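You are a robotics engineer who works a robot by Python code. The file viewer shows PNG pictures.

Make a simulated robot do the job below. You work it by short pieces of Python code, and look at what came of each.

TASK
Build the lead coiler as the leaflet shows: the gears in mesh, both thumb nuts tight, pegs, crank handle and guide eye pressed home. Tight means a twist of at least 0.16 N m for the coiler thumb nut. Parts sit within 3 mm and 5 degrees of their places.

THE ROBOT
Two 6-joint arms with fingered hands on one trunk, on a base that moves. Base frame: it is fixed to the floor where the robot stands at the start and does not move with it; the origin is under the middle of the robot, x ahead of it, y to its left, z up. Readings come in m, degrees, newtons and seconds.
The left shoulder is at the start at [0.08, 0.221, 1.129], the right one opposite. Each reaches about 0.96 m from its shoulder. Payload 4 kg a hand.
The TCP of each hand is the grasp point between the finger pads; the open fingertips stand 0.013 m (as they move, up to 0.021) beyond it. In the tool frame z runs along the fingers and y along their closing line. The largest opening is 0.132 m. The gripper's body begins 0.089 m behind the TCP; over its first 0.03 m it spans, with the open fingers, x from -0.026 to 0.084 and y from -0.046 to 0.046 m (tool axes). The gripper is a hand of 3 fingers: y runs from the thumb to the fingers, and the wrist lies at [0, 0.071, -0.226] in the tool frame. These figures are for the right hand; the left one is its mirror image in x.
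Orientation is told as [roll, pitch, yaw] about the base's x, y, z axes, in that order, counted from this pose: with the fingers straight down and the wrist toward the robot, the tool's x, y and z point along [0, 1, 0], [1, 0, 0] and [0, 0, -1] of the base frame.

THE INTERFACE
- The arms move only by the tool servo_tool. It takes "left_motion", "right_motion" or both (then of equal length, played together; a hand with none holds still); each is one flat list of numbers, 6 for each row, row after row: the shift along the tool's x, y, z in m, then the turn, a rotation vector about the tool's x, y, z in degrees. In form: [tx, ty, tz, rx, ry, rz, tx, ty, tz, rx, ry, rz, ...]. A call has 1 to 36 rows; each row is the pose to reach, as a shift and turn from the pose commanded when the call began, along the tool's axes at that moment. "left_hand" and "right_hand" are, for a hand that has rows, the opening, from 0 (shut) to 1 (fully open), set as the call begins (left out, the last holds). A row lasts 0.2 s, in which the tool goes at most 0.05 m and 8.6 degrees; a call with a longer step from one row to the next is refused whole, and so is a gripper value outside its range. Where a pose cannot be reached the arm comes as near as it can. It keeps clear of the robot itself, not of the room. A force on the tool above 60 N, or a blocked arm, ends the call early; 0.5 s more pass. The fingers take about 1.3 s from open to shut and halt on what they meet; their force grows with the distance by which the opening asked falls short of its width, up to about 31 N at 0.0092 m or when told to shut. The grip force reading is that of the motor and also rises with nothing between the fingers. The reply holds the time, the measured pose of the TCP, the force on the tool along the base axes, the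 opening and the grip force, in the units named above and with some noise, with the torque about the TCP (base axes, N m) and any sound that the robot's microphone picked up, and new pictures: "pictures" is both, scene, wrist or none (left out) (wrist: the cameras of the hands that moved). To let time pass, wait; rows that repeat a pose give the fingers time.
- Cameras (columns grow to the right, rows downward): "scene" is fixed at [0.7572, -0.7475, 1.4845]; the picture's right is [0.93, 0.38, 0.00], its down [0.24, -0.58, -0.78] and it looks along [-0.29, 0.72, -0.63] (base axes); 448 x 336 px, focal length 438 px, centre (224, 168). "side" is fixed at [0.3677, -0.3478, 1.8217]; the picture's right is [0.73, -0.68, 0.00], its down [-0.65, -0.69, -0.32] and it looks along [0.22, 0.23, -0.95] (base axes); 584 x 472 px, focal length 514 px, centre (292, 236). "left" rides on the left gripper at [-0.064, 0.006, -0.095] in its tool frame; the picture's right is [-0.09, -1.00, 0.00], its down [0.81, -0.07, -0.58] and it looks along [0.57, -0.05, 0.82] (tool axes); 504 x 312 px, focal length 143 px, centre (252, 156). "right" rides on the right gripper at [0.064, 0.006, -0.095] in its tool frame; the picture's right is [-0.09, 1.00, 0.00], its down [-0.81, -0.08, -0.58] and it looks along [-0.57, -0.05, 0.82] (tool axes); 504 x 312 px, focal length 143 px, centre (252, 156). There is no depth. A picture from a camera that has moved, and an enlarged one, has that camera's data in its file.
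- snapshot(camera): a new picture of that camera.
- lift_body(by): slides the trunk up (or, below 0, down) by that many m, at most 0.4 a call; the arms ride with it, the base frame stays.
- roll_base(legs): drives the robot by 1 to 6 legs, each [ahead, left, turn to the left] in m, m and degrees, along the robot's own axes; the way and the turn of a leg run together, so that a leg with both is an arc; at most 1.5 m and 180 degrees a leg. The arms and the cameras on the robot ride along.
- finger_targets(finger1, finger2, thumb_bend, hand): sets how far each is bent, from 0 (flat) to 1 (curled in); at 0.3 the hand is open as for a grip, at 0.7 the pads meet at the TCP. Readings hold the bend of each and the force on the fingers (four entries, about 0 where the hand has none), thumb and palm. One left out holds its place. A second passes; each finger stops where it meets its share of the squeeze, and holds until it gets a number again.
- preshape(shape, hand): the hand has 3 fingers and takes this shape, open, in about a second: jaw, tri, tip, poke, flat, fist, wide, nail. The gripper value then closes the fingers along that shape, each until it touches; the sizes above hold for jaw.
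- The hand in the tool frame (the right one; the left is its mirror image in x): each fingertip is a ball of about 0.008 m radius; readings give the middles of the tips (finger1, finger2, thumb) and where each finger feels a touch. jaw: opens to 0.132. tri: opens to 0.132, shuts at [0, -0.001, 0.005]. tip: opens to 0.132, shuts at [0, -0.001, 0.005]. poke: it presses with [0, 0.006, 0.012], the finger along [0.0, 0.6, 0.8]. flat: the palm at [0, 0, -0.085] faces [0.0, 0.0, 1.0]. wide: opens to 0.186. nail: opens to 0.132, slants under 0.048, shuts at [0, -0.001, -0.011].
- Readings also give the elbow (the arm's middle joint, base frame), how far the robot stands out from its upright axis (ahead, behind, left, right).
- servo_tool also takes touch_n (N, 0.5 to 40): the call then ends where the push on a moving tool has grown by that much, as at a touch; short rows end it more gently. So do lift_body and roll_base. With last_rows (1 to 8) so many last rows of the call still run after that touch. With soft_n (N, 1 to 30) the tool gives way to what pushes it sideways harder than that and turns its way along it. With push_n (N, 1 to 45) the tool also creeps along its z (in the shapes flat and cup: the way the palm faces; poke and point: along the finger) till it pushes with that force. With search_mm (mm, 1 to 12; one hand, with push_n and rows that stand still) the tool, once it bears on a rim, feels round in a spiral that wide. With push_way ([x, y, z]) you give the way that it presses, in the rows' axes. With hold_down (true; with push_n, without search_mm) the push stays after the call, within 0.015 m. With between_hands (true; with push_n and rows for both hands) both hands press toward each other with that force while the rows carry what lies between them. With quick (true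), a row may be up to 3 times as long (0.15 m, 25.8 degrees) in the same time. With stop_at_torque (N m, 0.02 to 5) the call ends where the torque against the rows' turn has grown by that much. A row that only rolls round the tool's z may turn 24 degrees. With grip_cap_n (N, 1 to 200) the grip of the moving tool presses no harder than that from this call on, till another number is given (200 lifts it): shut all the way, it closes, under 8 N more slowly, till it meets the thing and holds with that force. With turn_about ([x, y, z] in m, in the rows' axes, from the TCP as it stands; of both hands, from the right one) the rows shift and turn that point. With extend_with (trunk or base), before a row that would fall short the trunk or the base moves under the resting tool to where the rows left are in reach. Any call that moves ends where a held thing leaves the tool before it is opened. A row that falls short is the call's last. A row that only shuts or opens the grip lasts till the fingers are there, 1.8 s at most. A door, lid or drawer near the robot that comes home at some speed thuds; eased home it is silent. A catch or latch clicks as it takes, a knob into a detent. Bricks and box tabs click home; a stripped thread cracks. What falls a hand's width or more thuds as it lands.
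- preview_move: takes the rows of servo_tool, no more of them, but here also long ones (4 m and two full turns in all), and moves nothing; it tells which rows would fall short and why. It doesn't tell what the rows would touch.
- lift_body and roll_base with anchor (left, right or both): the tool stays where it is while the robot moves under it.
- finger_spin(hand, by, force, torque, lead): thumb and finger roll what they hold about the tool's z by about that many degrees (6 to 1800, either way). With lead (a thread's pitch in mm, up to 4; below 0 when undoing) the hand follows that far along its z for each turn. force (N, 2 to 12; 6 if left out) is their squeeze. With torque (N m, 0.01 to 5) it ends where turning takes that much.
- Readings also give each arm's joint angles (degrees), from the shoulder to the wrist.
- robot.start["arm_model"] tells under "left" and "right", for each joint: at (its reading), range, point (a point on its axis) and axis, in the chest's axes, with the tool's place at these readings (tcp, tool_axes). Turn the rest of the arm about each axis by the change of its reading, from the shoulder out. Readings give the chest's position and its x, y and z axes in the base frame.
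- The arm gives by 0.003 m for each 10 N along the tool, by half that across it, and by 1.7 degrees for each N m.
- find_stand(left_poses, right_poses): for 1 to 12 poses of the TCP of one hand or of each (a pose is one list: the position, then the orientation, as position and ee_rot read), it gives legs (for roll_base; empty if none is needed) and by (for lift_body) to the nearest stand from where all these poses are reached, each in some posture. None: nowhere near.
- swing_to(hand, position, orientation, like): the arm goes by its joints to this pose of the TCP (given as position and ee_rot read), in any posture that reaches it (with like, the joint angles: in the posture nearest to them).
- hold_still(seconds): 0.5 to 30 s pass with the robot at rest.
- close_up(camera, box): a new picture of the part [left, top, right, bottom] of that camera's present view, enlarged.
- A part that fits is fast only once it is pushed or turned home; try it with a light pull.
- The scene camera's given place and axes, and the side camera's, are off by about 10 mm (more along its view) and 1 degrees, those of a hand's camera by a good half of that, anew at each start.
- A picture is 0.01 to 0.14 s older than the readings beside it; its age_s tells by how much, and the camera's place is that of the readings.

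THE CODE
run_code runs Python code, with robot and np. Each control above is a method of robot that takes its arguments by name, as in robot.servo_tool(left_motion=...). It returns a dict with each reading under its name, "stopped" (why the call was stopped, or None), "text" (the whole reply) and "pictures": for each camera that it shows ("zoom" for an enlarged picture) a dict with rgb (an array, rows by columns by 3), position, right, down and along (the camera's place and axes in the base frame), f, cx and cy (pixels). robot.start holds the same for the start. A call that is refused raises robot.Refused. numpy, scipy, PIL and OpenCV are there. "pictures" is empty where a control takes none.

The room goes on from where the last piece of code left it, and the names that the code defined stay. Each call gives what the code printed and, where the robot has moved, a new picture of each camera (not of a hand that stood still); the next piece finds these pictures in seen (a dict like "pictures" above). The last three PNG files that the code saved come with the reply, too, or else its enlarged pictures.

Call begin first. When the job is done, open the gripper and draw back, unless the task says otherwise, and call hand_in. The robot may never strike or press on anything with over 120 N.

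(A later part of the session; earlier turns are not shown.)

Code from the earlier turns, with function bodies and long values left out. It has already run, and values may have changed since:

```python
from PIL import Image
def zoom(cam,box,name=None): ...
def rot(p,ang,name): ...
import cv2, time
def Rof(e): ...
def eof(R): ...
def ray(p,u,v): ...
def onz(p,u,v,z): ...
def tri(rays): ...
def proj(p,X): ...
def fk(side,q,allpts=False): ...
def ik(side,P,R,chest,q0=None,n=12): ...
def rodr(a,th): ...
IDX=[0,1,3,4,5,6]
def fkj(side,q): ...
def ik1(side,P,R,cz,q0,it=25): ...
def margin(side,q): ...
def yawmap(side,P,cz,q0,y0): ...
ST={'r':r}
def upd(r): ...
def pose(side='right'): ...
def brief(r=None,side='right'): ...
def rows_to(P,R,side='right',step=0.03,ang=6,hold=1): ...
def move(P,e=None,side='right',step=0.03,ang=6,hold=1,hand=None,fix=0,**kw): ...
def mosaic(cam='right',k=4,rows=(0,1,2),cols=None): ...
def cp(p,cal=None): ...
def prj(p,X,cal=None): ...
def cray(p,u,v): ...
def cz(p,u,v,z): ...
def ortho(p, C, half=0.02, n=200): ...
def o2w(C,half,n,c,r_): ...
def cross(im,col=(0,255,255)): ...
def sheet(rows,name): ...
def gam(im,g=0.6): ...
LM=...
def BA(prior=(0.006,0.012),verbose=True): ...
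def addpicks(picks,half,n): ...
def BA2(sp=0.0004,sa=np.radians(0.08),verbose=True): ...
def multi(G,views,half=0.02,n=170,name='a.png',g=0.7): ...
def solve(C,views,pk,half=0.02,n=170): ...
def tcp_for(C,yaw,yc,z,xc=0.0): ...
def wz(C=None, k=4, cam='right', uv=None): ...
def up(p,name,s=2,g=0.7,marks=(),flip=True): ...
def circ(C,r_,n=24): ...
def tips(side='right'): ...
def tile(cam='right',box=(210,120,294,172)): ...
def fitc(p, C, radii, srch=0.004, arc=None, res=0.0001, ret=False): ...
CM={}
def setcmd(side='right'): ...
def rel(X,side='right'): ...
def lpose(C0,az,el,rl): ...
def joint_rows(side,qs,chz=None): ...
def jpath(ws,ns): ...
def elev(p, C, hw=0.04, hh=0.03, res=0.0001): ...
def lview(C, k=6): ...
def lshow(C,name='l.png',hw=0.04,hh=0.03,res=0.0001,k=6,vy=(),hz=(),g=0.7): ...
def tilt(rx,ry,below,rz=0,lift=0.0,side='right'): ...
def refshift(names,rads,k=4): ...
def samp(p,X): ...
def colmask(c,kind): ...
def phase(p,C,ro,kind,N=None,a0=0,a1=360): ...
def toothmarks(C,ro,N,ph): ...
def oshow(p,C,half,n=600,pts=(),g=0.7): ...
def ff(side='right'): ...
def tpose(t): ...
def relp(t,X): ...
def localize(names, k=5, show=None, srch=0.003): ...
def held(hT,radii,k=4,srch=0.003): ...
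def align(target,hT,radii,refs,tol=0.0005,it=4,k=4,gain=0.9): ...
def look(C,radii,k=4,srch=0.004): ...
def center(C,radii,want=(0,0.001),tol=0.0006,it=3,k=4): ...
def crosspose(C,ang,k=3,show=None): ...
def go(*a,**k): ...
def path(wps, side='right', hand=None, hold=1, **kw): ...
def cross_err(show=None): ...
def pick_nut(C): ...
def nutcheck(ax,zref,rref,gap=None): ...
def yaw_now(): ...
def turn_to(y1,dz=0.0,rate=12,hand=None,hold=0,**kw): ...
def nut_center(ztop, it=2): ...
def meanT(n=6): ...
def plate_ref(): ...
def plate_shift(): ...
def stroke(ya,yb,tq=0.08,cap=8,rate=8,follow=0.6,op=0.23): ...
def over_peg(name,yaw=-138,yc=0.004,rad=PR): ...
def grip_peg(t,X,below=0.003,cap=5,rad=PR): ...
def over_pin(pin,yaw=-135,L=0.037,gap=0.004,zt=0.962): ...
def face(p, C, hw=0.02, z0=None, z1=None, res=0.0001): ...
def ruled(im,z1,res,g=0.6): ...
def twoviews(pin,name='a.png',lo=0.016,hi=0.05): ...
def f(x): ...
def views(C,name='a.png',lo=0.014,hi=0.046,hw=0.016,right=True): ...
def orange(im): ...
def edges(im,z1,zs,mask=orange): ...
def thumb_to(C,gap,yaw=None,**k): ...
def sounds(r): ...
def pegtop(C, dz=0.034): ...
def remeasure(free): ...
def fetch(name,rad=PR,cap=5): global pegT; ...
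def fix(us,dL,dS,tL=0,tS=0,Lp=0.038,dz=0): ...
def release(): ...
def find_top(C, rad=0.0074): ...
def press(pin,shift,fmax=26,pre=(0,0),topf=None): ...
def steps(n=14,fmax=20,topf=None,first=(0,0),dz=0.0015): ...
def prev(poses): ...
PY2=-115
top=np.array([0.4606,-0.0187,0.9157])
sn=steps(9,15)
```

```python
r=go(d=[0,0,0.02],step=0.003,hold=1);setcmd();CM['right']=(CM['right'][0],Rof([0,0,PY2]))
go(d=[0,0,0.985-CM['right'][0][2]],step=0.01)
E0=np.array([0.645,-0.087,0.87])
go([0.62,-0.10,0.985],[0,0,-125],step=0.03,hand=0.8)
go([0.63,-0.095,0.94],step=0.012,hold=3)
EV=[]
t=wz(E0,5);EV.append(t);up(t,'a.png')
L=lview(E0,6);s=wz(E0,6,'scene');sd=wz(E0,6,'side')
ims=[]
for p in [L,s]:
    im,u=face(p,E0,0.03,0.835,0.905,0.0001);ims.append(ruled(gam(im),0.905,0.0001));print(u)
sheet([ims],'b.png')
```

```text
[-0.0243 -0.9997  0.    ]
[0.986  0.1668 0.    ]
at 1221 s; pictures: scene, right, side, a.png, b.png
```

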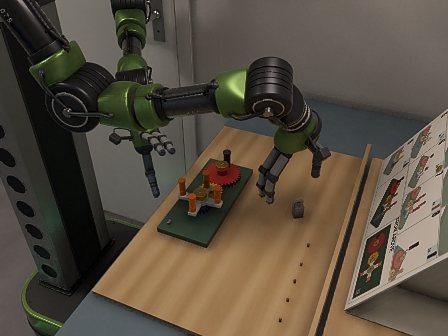

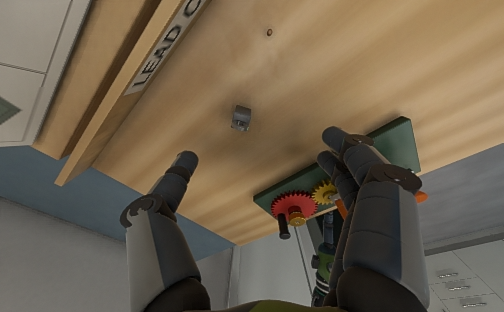

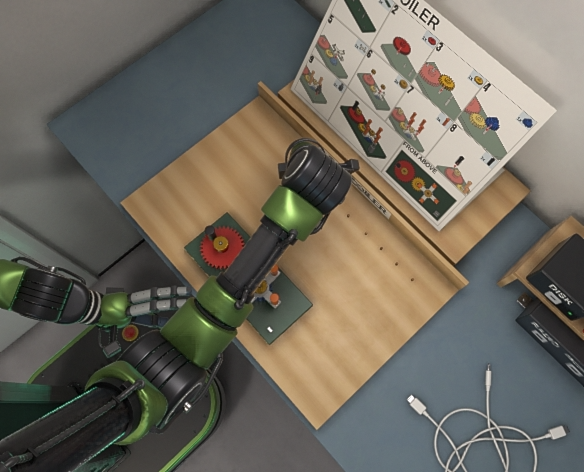

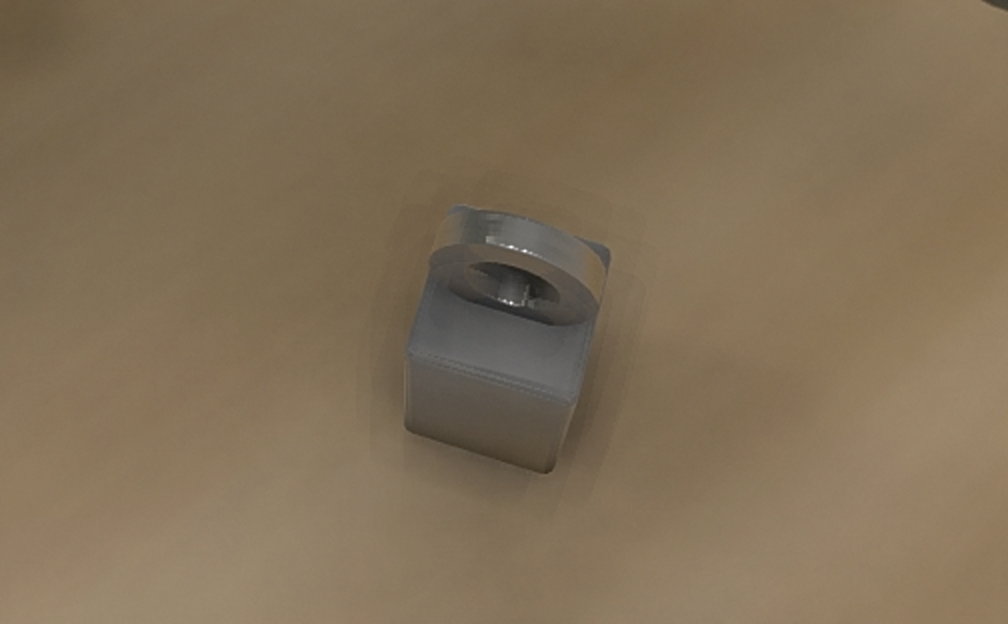

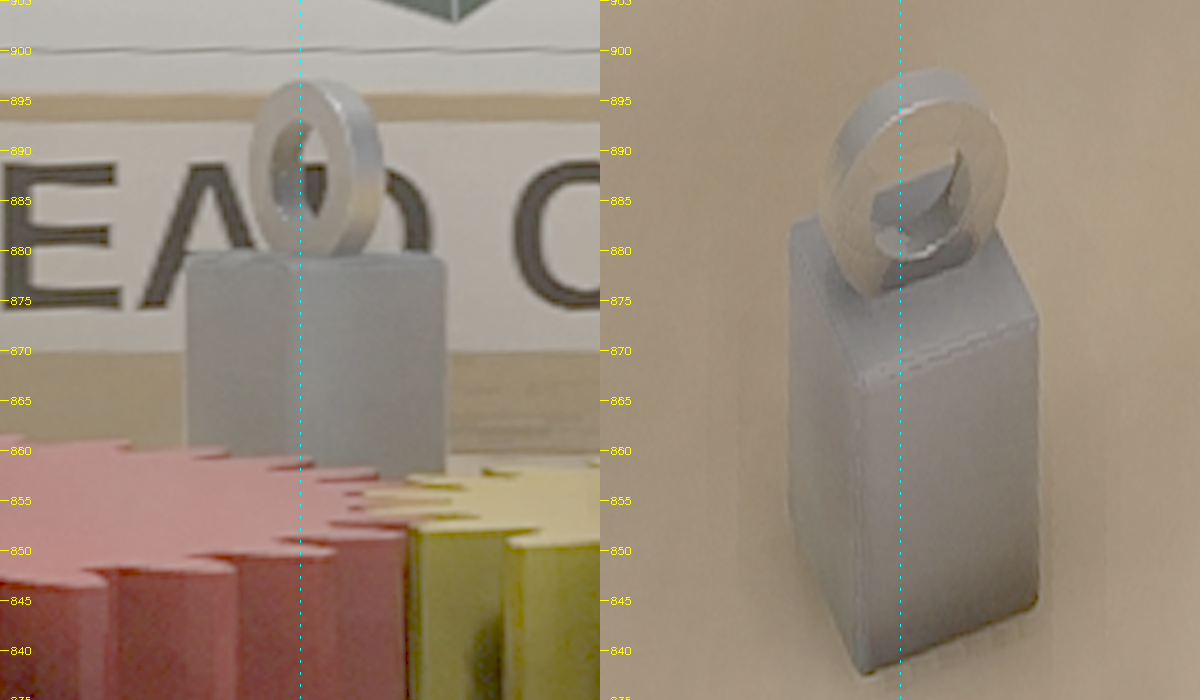

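```python
ET=np.array([0.6465,-0.0885,0.880])
def sq(C,az,a=0.0093,b=0.0093,n=5):
    c,s=np.cos(np.radians(az)),np.sin(np.radians(az));u=np.array([c,s,0]);v=np.array([-s,c,0]);P=[]
    for k in np.linspace(-1,1,n): P+= [C+u*a+v*b*k,C-u*a+v*b*k,C+v*b+u*a*k,C-v*b+u*a*k]
    return np.array(P)
i1=oshow(EV[0],ET,0.02,500,pts=[sq(ET,35)])
go([0.52,-0.077,0.95],[0,0,-90],step=0.02,hand=0.15,hold=2)
go([0.52,-0.077,0.93],step=0.01,hold=3);brief();ff()
sd=wz(ET,6,'side');i2=oshow(sd,ET,0.02,500,pts=[sq(ET,35)])
s=wz(ET,6,'scene');i3=oshow(s,ET,0.02,500,pts=[sq(ET,35)])
sheet([[i1,i2,i3]],'a.png')
P=pose()[0]
im=lshow(P+[0,0,0.035],'b.png',hw=0.08,hh=0.06,res=0.0002,k=3,vy=[P[1]+d for d in (-0.06,-0.04,-0.02,0,0.02,0.04,0.06)],hz=[P[2]+d for d in (0,0.02,0.04)])
```

```text
r P [0.5206, -0.0778, 0.929] e [0.0, -0.4, -90.0] F [0.21, -0.2, -0.2] T [-0.02, -0.01, 0.03] w 0.0192 gf 0.1 stop None {}
  ff [0.1, 0.0, 0.0, 0.1, 0.1, 0.0] tips [[11.8, 18.6, 6.3], [-12.6, 18.6, 5.1], [-0.3, -18.7, 4.1]]
at 1224 s; pictures: scene, right, side, a.png, b.png
```

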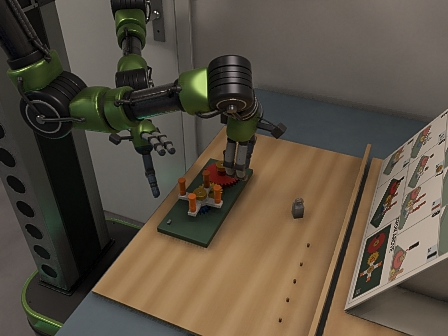

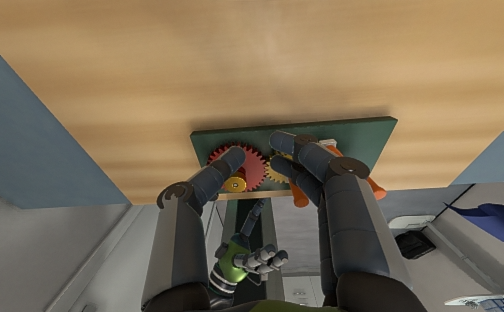

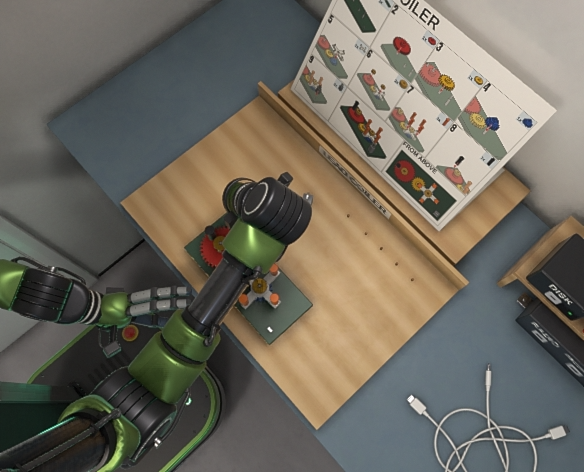

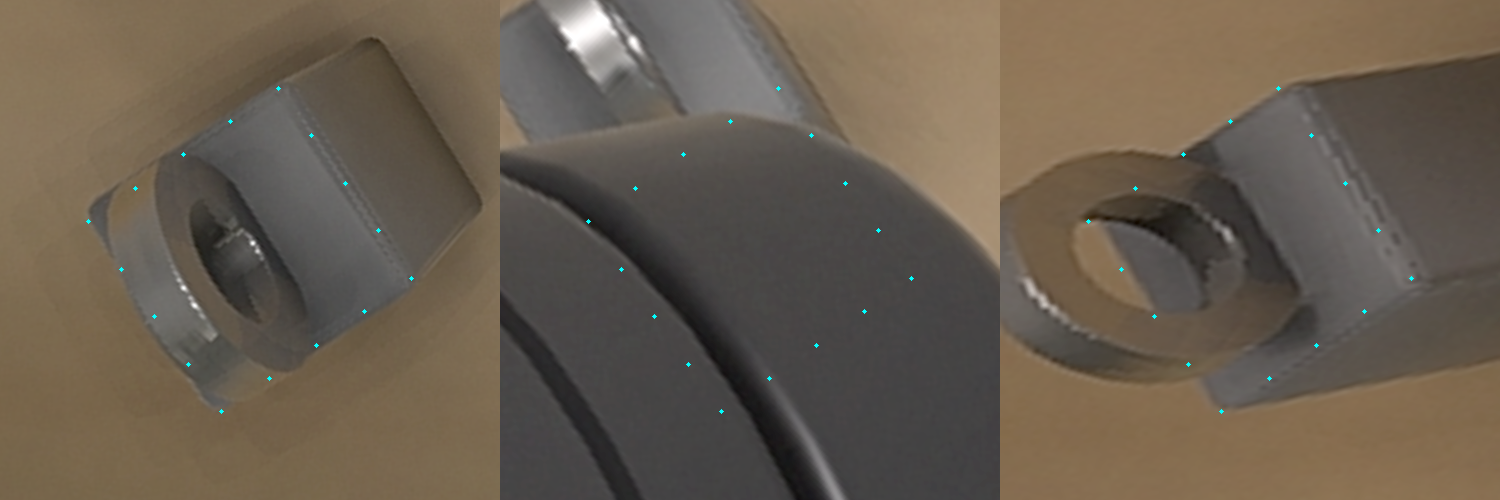

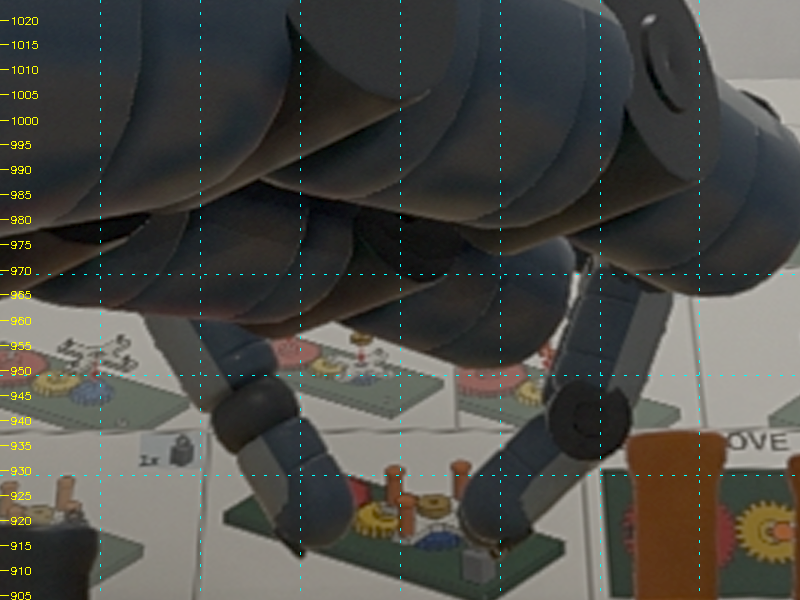

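```python
go(d=[0,0,0.982-CM['right'][0][2]],step=0.012)
S=LM['stud']
go([S[0],S[1],0.982],[0,0,-91.2],step=0.025,hand=0.3,hold=2)
go([S[0]-0.01,S[1]-0.01,0.95],step=0.008,hold=4);brief()
sh=localize(['nutB'])
t=wz(S,6);i1=oshow(t,S+sh,0.012,480,pts=[sq(S+sh,88.85,0.005,0.0025,3)])
s=wz(S,6,'scene');i2=oshow(s,S,0.012,480,pts=[sq(S,88.85,0.005,0.0025,3)])
sheet([[i1,i2]],'a.png')
raw,us=views(S,'b.png',lo=0.014,hi=0.012);print(us)
print(prev([([S[0],S[1],0.893],[0,0,-91.2]),([S[0],S[1],0.893],[0,0,-87])]))
print(prev([([0.6465,-0.0888,0.98],[0,0,-146]),([0.6465,-0.0888,0.878],[0,0,-146]),([0.6465,-0.0888,0.878],[0,0,-149])]))
```

```text
OFF by [25.6149 42.7621  0.2   ]
['right hand out of reach, approached as far as the arm can: row 6 (row 6: joint 5 at its end (1 is at the shoulder); short by 0.006 m and 0.0 degrees)']
OFF by [28.9149 41.9621 -1.5   ]
r P [0.44, -0.1922, 0.9485] e [0.3, 0.0, -91.2] F [0.02, 0.06, -0.12] T [0.01, -0.02, 0.02] w 0.0392 gf 0.1 stop None {}
  nutB [ 1.7 -0.5  0. ] 0.76
  frame shift [ 1.4  -0.31 -0.57]
[array([-0.5957, -0.8032]), array([0.8432, 0.5375]), array([-0.3071,  0.9517])]
every row is in reach
right fingertips at the last pose, as now bent (base frame): [[0.463, -0.21, 0.886], [0.439, -0.211, 0.887], [0.448, -0.153, 0.888]]
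every row is in reach
right fingertips at the last pose, as now bent (base frame): [[0.657, -0.072, 0.872], [0.644, -0.051, 0.873], [0.7, -0.032, 0.874]]
at 1229 s; pictures: scene, right, side, a.png, b.png
```

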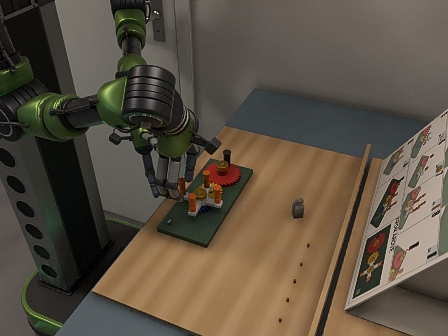

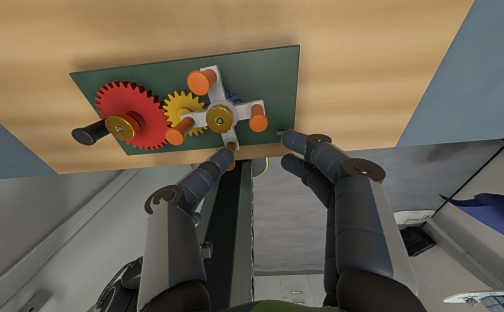

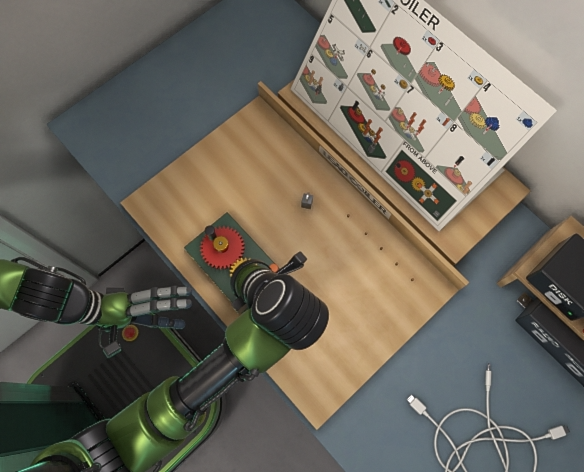

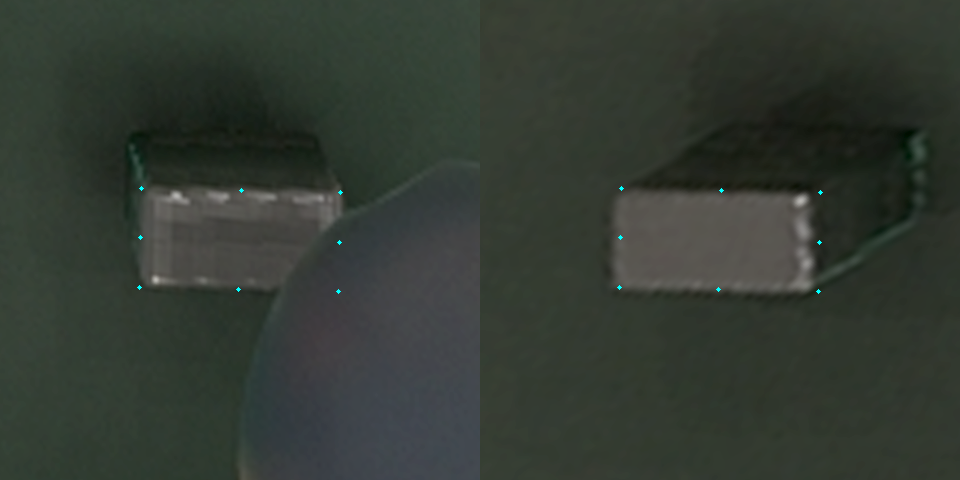

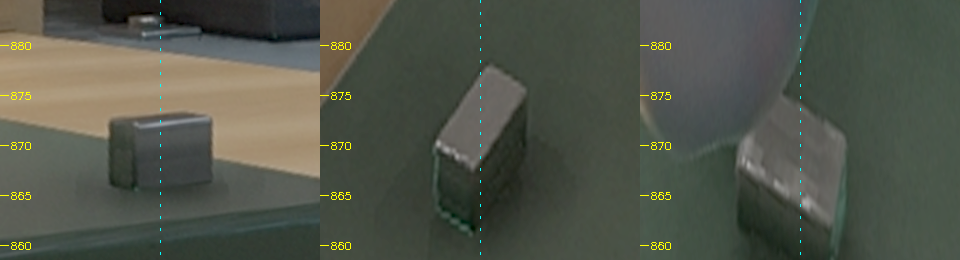

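```python
setcmd();go(d=[0,0,0.035],step=0.01);brief()
r=ST['r']
print([k for k in r.keys()]);print(r['text'])
M=robot.start['arm_model']['right'];print(M)
print(IDX)
```

```text
OFF by [-1.8  1.  -9.2]
['right hand out of reach, approached as far as the arm can: row 4 (row 4: joint 5 at its end (1 is at the shoulder); short by 0.01 m and 0.0 degrees)']
r P [0.4382, -0.1912, 0.9743] e [0.3, -0.1, -91.2] F [-0.1, 0.2, -0.4] T [0.0, -0.01, -0.01] w 0.0392 gf 0.1 stop None {}
['stopped', 'text', 'clock', 'left_position', 'left_ee_rot', 'left_force', 'left_wrist_torque', 'left_width', 'left_finger_force', 'left_shape', 'left_bend', 'left_finger forces', 'left_fingertips', 'left_joint angles', 'left_elbow', 'right_position', 'right_ee_rot', 'right_force', 'right_wrist_torque', 'right_width', 'right_finger_force', 'right_shape', 'right_bend', 'right_finger forces', 'right_fingertips', 'right_joint angles', 'right_elbow', 'right hand out of reach, approached as far as the arm can', "right joints allow a turn about the tool's z of", 'trunk travel left (down, up)', 'robot x, y, heading', 'stands out', 'chest position', 'chest axes', 'pictures']
clock: 1230.2
left_position: [0.3248, -0.0857, 0.8676]
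left_ee_rot: [-31.7, -72.2, -8.6]
left_force: [-0.3, -0.4, 0.1]
left_wrist_torque: [0.0, 0.02, 0.02]
left_width: 0.1323
left_finger_force: 0.1
left_shape: jaw
left_bend: [0.3, 0.3, 0.3]
left_finger forces: [0.1, 0.0, 0.1, 0.0, 0.0, 0.0]
left_fingertips: [[-0.012, 0.0735, 0.0045], [0.0126, 0.0742, 0.0046], [-0.0003, -0.075, 0.0037]]
left_joint angles: [-58.0, -27.0, 0.0, 107.7, -4.9, -45.2, 24.2]
left_elbow: [0.0094, 0.3372, 1.0834]
right_position: [0.4382, -0.1912, 0.9743]
right_ee_rot: [0.3, -0.1, -91.2]
right_force: [-0.1, 0.2, -0.4]
right_wrist_torque: [0.0, -0.01, -0.01]
right_width: 0.0392
right_finger_force: 0.1
right_shape: tip
right_bend: [0.58, 0.58, 0.58]
right_finger forces: [0.1, 0.0, 0.1, 0.1, 0.0, 0.0]
right_fingertips: [[0.012, 0.0281, 0.0061], [-0.0117, 0.0277, 0.0051], [0.0001, -0.029, 0.0039]]
right_joint angles: [6.6, 0.6, 0.0, 119.3, 45.1, -115.5, 106.4]
right_elbow: [0.1204, -0.2272, 1.0617]
right hand out of reach, approached as far as the arm can: row 4 (row 4: joint 5 at its end (1 is at the shoulder); short by 0.01 m and 0.0 degrees)
right joints allow a turn about the tool's z of: [70.0, 0.0]
trunk travel left (down, up): [-0.69, 0.15]
robot x, y, heading: [0.001, -0.0029, 0.1]
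stands out: [0.527, 0.29, 0.413, 0.323]
chest position: [0.0012, -0.0005, 1.4369]
chest axes: [[1.0, 0.0, -0.0011], [0.0, 1.0, 0.0001], [0.0011, -0.0001, 1.0]]
{'at': [3.46, 80.08, 0.0, 130.43, 2.36, 109.56, -1.86], 'range': [[-107.0, 107.0], [-66.0, 124.0], [0.0, 0.0], [2.0, 147.0], [-164.0, 164.0], [-115.0, 115.0], [-172.0, 172.0]], 'point': [[0.0778, -0.2208, 0.1039], [0.078, -0.2208, 0.0003], [0.1887, -0.2275, -0.0189], [0.4533, -0.2435, -0.0263], [0.4303, -0.2421, 0.0872], [0.312, -0.235, 0.2874], [0.2672, -0.235, 0.2336]], 'axis': [[0.0018, 0.0, -1.0], [-0.0604, -0.9982, -0.0001], [0.0, 0.0, 0.0], [-0.0604, -0.9982, -0.0001], [-0.5083, 0.0307, 0.8606], [-0.025, -0.9995, 0.0208], [-0.6409, 0.0, -0.7676]], 'slides': [False, False, False, False, False, False, False], 'tcp': [0.2419, -0.235, 0.0616], 'tool_axes': [[0.0, 1.0, 0.0], [1.0, 0.0, 0.0024], [0.0024, 0.0, -1.0]]}
[0, 1, 3, 4, 5, 6]
at 1230 s; pictures: scene, right, side
```

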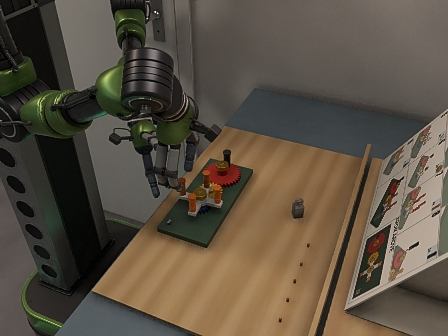

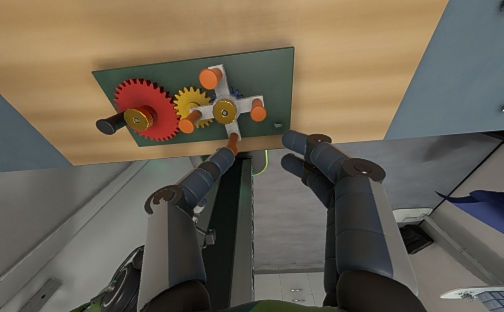

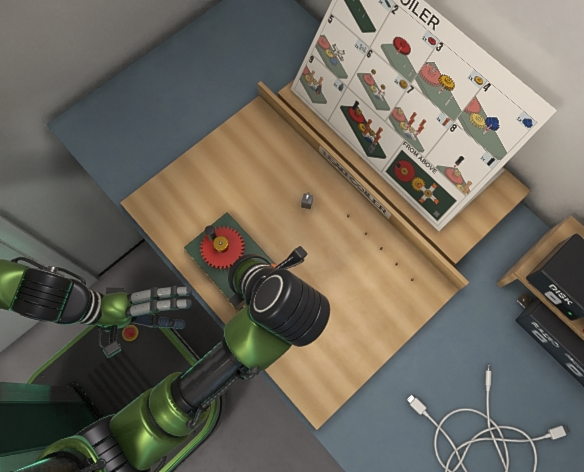

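```python
setcmd()
q0=ST['r']['right_joint angles']
for cz_ in [1.437,1.47,1.50,1.55]:
  print('chest',cz_)
  for z in [0.893,0.91,0.93,0.95,0.98]:
    out=[]
    for yaw in [-88,-91,-100,-110,-120]:
        q=ik1('right',np.array([S[0],S[1],z]),Rof([0,0,yaw]),cz_,q0)
        out.append(None if q is None else round(q[5],1))
    print('  z',z,out)
print(ik1('right',np.array(ST['r']['right_position']),Rof(ST['r']['right_ee_rot']),1.437,q0))
for cz_ in [1.437,1.47,1.50,1.55]:
    print(cz_,ik1('right',np.array([0.6465,-0.0888,0.878]),Rof([0,0,-146]),cz_,q0))
```

```text
chest 1.437
  z 0.893 [np.float64(-111.3), np.float64(-109.5), np.float64(-103.9), np.float64(-97.5), np.float64(-91.1)]
  z 0.91 [np.float64(-113.4), np.float64(-111.6), np.float64(-106.0), np.float64(-99.7), np.float64(-93.4)]
  z 0.93 [np.float64(-115.9), np.float64(-114.1), np.float64(-108.6), np.float64(-102.3), np.float64(-96.1)]
  z 0.95 [np.float64(-118.3), np.float64(-116.5), np.float64(-111.1), np.float64(-105.0), np.float64(-98.9)]
  z 0.98 [np.float64(-121.9), np.float64(-120.2), np.float64(-114.9), np.float64(-109.0), np.float64(-103.2)]
chest 1.47
  z 0.893 [np.float64(-107.1), np.float64(-105.3), np.float64(-99.7), np.float64(-93.2), np.float64(-86.6)]
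  z 0.91 [np.float64(-109.3), np.float64(-107.4), np.float64(-101.8), np.float64(-95.4), np.float64(-88.9)]
  z 0.93 [np.float64(-111.8), np.float64(-110.0), np.float64(-104.4), np.float64(-98.0), np.float64(-91.6)]
  z 0.95 [np.float64(-114.3), np.float64(-112.5), np.float64(-106.9), np.float64(-100.6), np.float64(-94.3)]
  z 0.98 [np.float64(-118.0), np.float64(-116.2), np.float64(-110.7), np.float64(-104.6), np.float64(-98.5)]
chest 1.5
  z 0.893 [np.float64(-103.3), np.float64(-101.5), np.float64(-95.9), np.float64(-89.3), np.float64(-82.7)]
  z 0.91 [np.float64(-105.5), np.float64(-103.7), np.float64(-98.0), np.float64(-91.5), np.float64(-84.9)]
  z 0.93 [np.float64(-108.0), np.float64(-106.2), np.float64(-100.6), np.float64(-94.1), np.float64(-87.6)]
  z 0.95 [np.float64(-110.5), np.float64(-108.7), np.float64(-103.1), np.float64(-96.7), np.float64(-90.2)]
  z 0.98 [np.float64(-114.3), np.float64(-112.5), np.float64(-106.9), np.float64(-100.6), np.float64(-94.3)]
chest 1.55
  z 0.893 [np.float64(-96.8), np.float64(-95.1), np.float64(-89.5), np.float64(-82.9), np.float64(-76.2)]
  z 0.91 [np.float64(-99.1), np.float64(-97.3), np.float64(-91.7), np.float64(-85.1), np.float64(-78.4)]
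  z 0.93 [np.float64(-101.7), np.float64(-99.8), np.float64(-94.2), np.float64(-87.7), np.float64(-81.0)]
  z 0.95 [np.float64(-104.2), np.float64(-102.4), np.float64(-96.7), np.float64(-90.2), np.float64(-83.6)]
  z 0.98 [np.float64(-108.0), np.float64(-106.2), np.float64(-100.6), np.float64(-94.1), np.float64(-87.6)]
[   6.5315    0.5493    0.      119.181    45.0462 -115.4681  106.3568]
1.437 [-10.336   21.2752   0.      75.2225  17.3205 -60.2162 152.65  ]
1.47 [-10.3374  21.5274   0.      69.3453  18.4184 -54.8612 150.607 ]
1.5 [-10.3389  22.3012   0.      63.1372  19.7926 -49.7243 148.3607]
1.55 [-10.3422  25.3216   0.      49.728   23.6629 -40.0631 142.9223]
at 1230 s; pictures: none, as the robot has not moved
```

```python
go(None,[0,0,-110],hold=1);setcmd();go(d=[0,0,0.985-CM['right'][0][2]],e=[0,0,-112],step=0.01)
ET=np.array([0.6465,-0.0888,0.880]);EA=34.0
go(tcp_for(ET,EA-180,0.001,0.985),[0,0,EA-180],step=0.03,hand=0.3,hold=1)
go(tcp_for(ET,EA-180,0.001,0.918),step=0.01,hold=4);brief()
def fitsq(t,C,az,a=0.0094,srch=0.003,daz=6):
    half=0.02;n=400;res=2*half/n
    im=ortho(t,np.array(C),half,n);f=cv2.GaussianBlur(np.log(im.astype(np.float32)+12),(0,0),1.5)
    gx=cv2.Sobel(f,cv2.CV_32F,1,0);gy=cv2.Sobel(f,cv2.CV_32F,0,1);m=int(srch/res);best=(-1,)
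    for A in np.arange(az-daz,az+daz+.01,0.5):
        c,s=np.cos(np.radians(A)),np.sin(np.radians(A));u=np.array([-s,-c]);v=np.array([-c,s]) # image dirs (col,row)
        sc=np.zeros((2*m+1,2*m+1))
        for nn,tt in [(u,v),(-u,v),(v,u),(-v,u)]:
            for k in np.linspace(-.85,.85,15):
                p=n/2-.5+(nn*a+tt*a*k)/res
                X=cv2.getRectSubPix(gx,(2*m+1,2*m+1),(p[0],p[1]));Y=cv2.getRectSubPix(gy,(2*m+1,2*m+1),(p[0],p[1]))
                sc+=np.sqrt(np.clip(np.linalg.norm(X*nn[0]+Y*nn[1],axis=2)-np.linalg.norm(X*tt[0]+Y*tt[1],axis=2),0,0.4))
        if sc.max()>best[0]:
            i,j=np.unravel_index(sc.argmax(),sc.shape);best=(sc.max(),np.array([C[0]-(i-m)*res,C[1]-(j-m)*res,C[2]]),A)
    return best[1],best[2],best[0]/60
t=wz(ET,5)
for a in [0.009,0.0095,0.010]: print(a,fitsq(t,ET,EA,a))
X,A,s=fitsq(t,ET,EA);print(relp(t,X))
Image.fromarray(oshow(t,X,0.02,600,pts=[sq(X,A,0.0094,0.0094)])).save('a.png');up(t,'b.png')
```

```text
r P [0.6483, -0.087, 0.9196] e [0.1, 0.6, -145.8] F [0.37, 0.23, -0.22] T [0.03, 0.01, 0.02] w 0.0392 gf 0.0 stop None {}
0.009 (array([ 0.6477, -0.0875,  0.88  ]), np.float64(32.5), np.float64(0.36926443390980324))
0.0095 (array([ 0.6475, -0.088 ,  0.88  ]), np.float64(32.5), np.float64(0.3568398827522952))
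0.01 (array([ 0.6463, -0.0872,  0.88  ]), np.float64(32.0), np.float64(0.40356837553330144))
[-0.0001  0.0009  0.0393]
at 1237 s; pictures: scene, right, side, a.png, b.png
```

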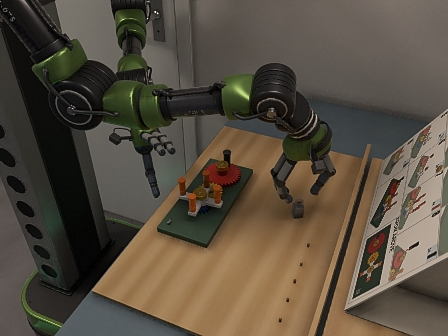

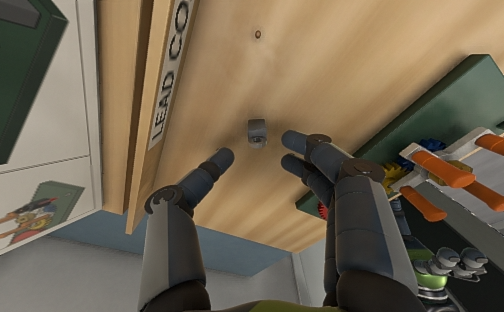

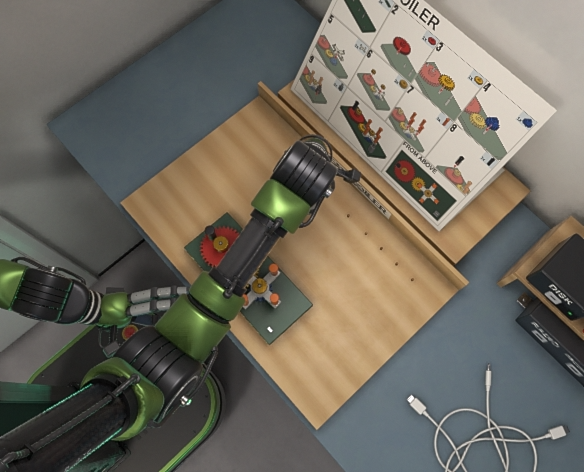

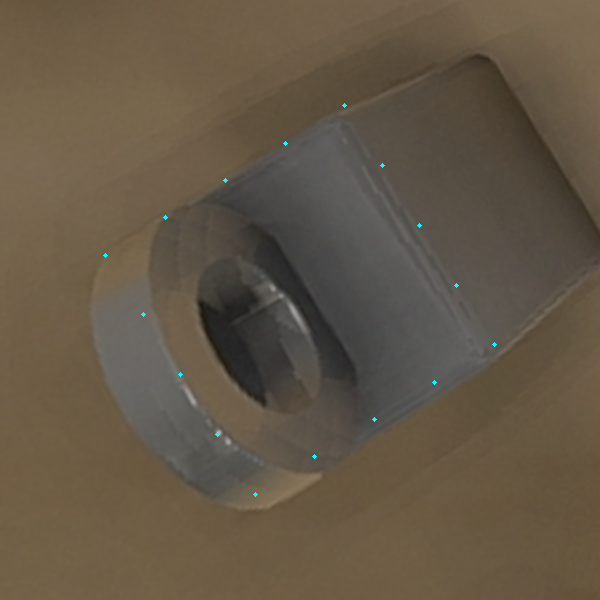

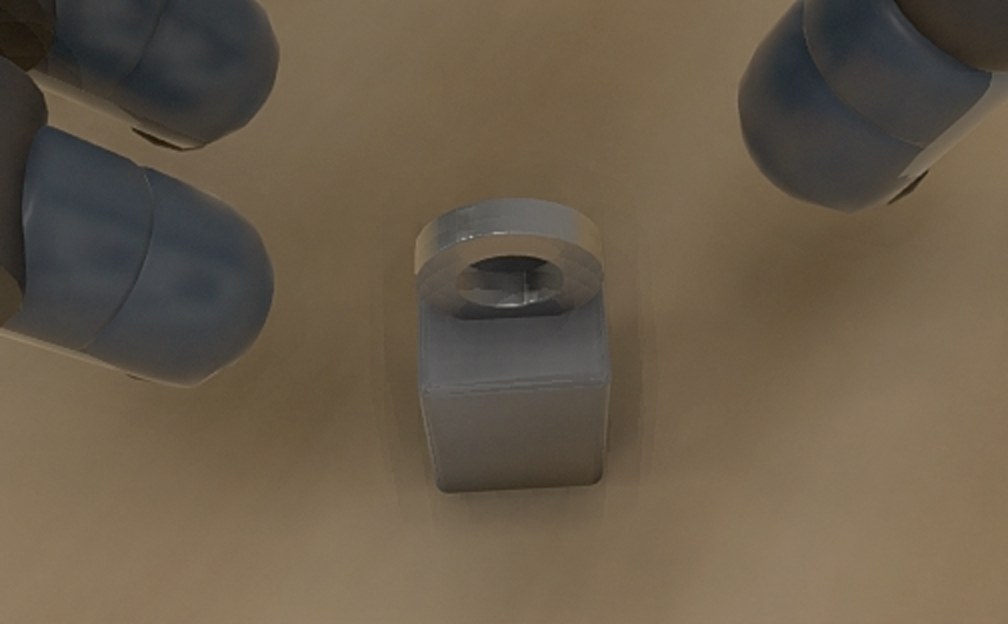

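```python
EA=32.0
X=X+[-0.0007,0,0]
p0=pose()[0];e=relp(t,X);print(e)
Pn=tcp_for(CM['right'][0]+CM['right'][1]@e,EA-180,0.0005,CM['right'][0][2])
go(Pn,[0,0,EA-180],hold=2)
r=go(d=[0,0,0.887-CM['right'][0][2]],step=0.004,touch_n=2,hold=3);brief()
t=wz(ET,5);X2,A2,s=fitsq(t,X,EA,a=0.0092);print(X2,A2,s,relp(t,X2))
p_,R_=tpose(t);Xc=p_.copy();Xc[2]=0.880
up(t,'b.png',marks=[sq(Xc,EA,0.0092,0.0092)])
raw,us=views(ET,'a.png',lo=0.03,hi=0.025,hw=0.025,right=False)
```

```text
[-0.0005  0.0015  0.0393]
r P [0.6475, -0.0871, 0.8881] e [0.2, 0.4, -148.0] F [-0.16, 0.1, -0.06] T [-0.02, 0.01, 0.0] w 0.0392 gf 0.0 stop None {}
[ 0.6459 -0.0884  0.88  ] 33.0 0.3679158026216526 [0.0012 0.0002 0.0081]
at 1240 s; pictures: scene, right, side, b.png, a.png
```

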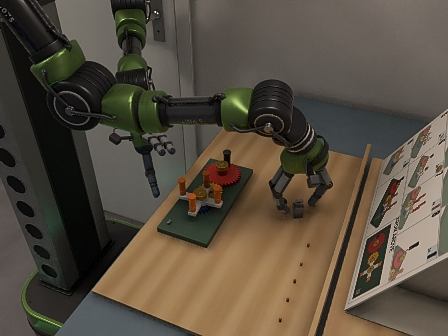

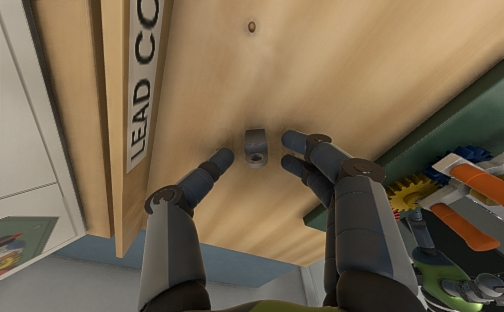

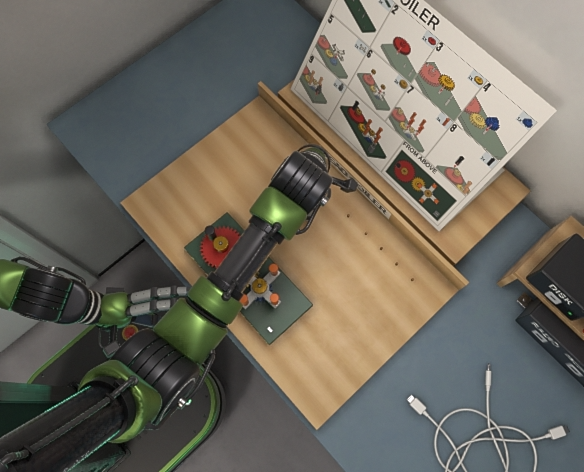

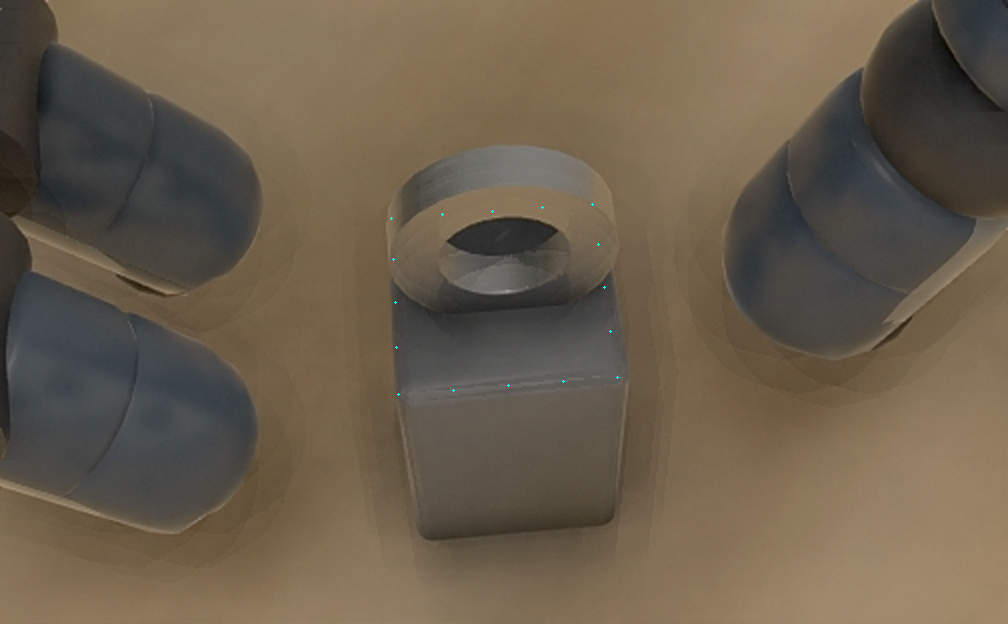

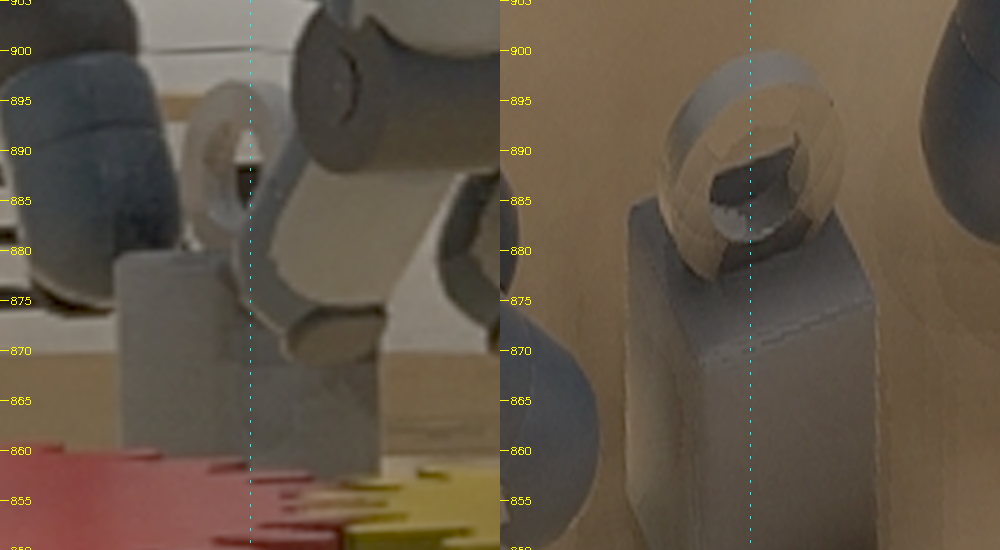

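```python
r=go(d=[0,0,-0.009],step=0.003,touch_n=2,hold=2);brief()
go(hand=0,grip_cap_n=7.5,hold=10);brief();ff()
t=wz(ET,5);up(t,'c.png')
go(d=[0,0,0.005],step=0.002,hold=8);brief();ff()
t=wz(ET+[0,0,0.005],5);p_,R_=tpose(t)
def sqT(t,c,a=0.0092,dz=0):
    p_,R_=tpose(t);P=[]
    for k in np.linspace(-1,1,5): P+=[[a,a*k,0],[-a,a*k,0],[a*k,a,0],[a*k,-a,0]]
    return p_+(np.array(P)+c+[0,0,dz])@R_.T
eT=np.array([0,0,-0.001])
up(t,'b.png',marks=[sqT(t,eT),sqT(t,eT,dz=0.029)])
raw,us=views(ET,'a.png',lo=0.04,hi=0.025,hw=0.025,right=False)
```

```text
r P [0.6467, -0.0877, 0.8808] e [0.2, 0.4, -148.0] F [0.31, -0.26, 0.09] T [-0.02, 0.0, 0.0] w 0.0392 gf 0.0 stop None {}
r P [0.6468, -0.0877, 0.8807] e [0.2, 0.4, -148.0] F [0.15, -0.04, 0.07] T [0.02, 0.02, -0.07] w 0.0174 gf 7.8 stop None {}
  ff [4.4, 3.0, 0.0, 0.0, 7.2, 0.0] tips [[12.6, 15.4, 5.4], [-12.2, 17.8, 4.2], [0.7, -15.7, 2.6]]
r P [0.6469, -0.0901, 0.8839] e [0.2, 0.4, -148.0] F [-0.12, -0.05, -0.05] T [0.02, 0.0, 0.01] w 0.0174 gf 7.7 stop None {}
  ff [4.4, 2.9, 0.0, 0.1, 7.3, 0.0] tips [[12.6, 15.4, 5.4], [-12.2, 17.8, 4.2], [0.7, -15.7, 2.6]]
at 1247 s; pictures: scene, right, side, c.png, b.png, a.png
```

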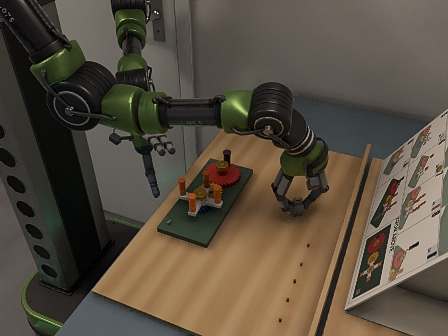

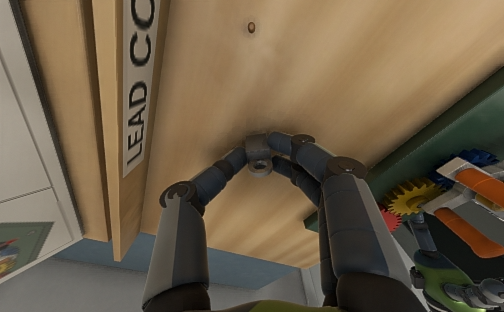

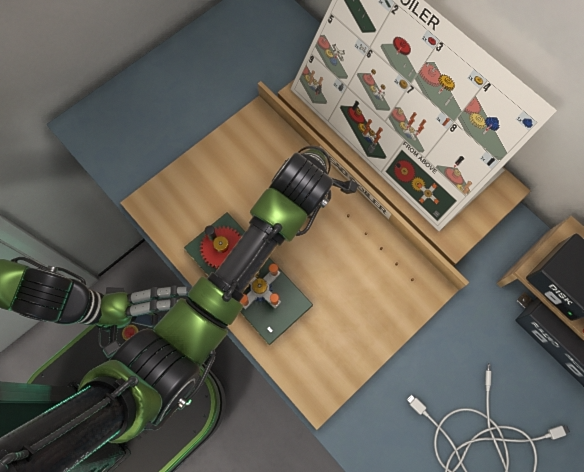

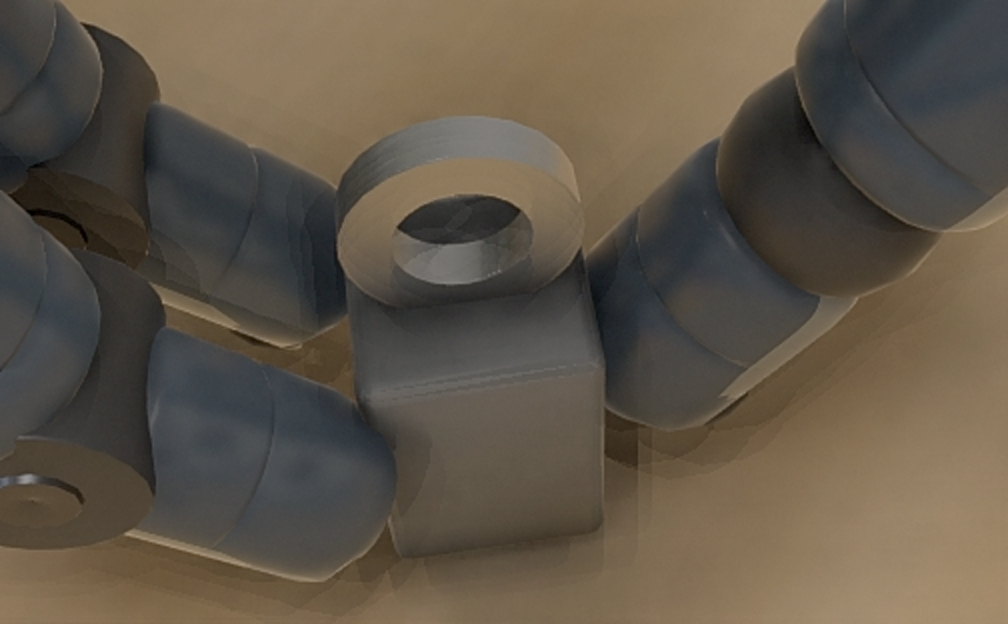

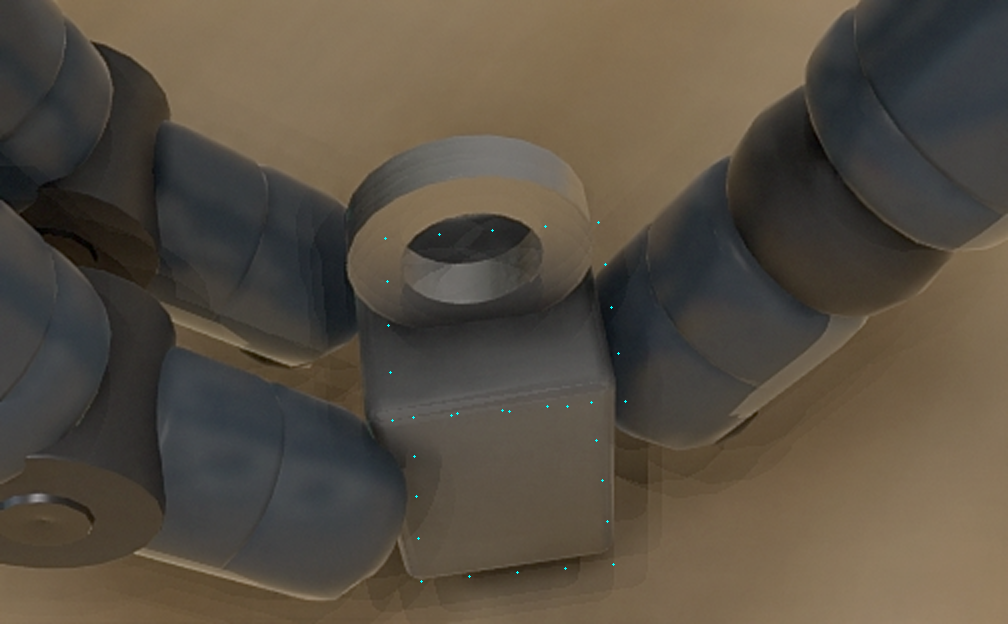

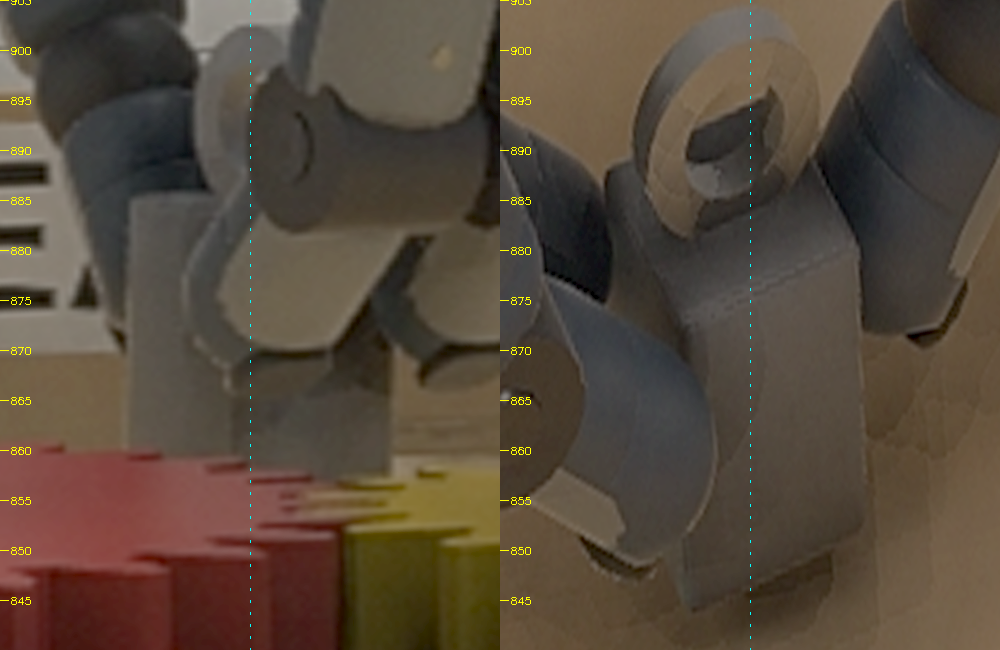

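```python
go(d=[0,0,0.02],step=0.004);go(d=[0,0,0.985-CM['right'][0][2]],step=0.012);brief();ff()
W=[([S[0],S[1]-0.02,0.985],-113),([S[0],S[1]-0.02,0.95],-106),([S[0],S[1]-0.02,0.915],-96),([S[0],S[1],0.908],-96)]
for P,yaw in W: print(ik1('right',np.array(P),Rof([0,0,yaw]),1.437,q0).round(1))
go(W[0][0],[0,0,W[0][1]],step=0.02,hold=2);brief()
go(W[1][0],[0,0,W[1][1]],step=0.006,hold=1)
r=go(W[2][0],[0,0,W[2][1]],step=0.005,hold=3,touch_n=3);brief();ff()
lshow(S+[0,0,0.035],'b.png',hw=0.08,hh=0.05,res=0.0002,k=3);
```

```text
r P [0.6485, -0.0881, 0.9868] e [0.2, 0.4, -148.0] F [-0.5, -0.2, 0.0] T [0.01, 0.0, -0.01] w 0.0174 gf 7.3 stop None {}
  ff [4.1, 2.7, 0.0, 0.1, 6.8, 0.0] tips [[12.6, 15.4, 5.4], [-11.8, 17.5, 6.0], [0.6, -15.7, 4.2]]
[  15.8   -3.5    0.   125.5   42.7 -109.8  116.8]
[  15.9   -4.4    0.   120.1   43.  -109.5  107.4]
[  15.7   -4.1    0.   113.8   42.8 -111.2   95.9]
[  12.5   -5.1    0.   113.6   42.2 -108.3   97.5]
r P [0.4215, -0.2443, 0.985] e [0.4, 0.5, -112.9] F [-0.42, -0.33, -0.09] T [0.01, -0.01, 0.01] w 0.0174 gf 6.9 stop None {}
r P [0.4217, -0.2434, 0.9146] e [0.0, 0.2, -96.0] F [-0.19, 0.3, -0.52] T [0.02, -0.02, -0.03] w 0.0181 gf 7.6 stop None {}
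  ff [3.6, 3.1, 0.1, 0.0, 6.6, 0.0] tips [[12.6, 15.4, 5.4], [-11.7, 16.6, 4.0], [0.6, -15.7, 4.2]]
at 1258 s; pictures: scene, right, side, b.png
```

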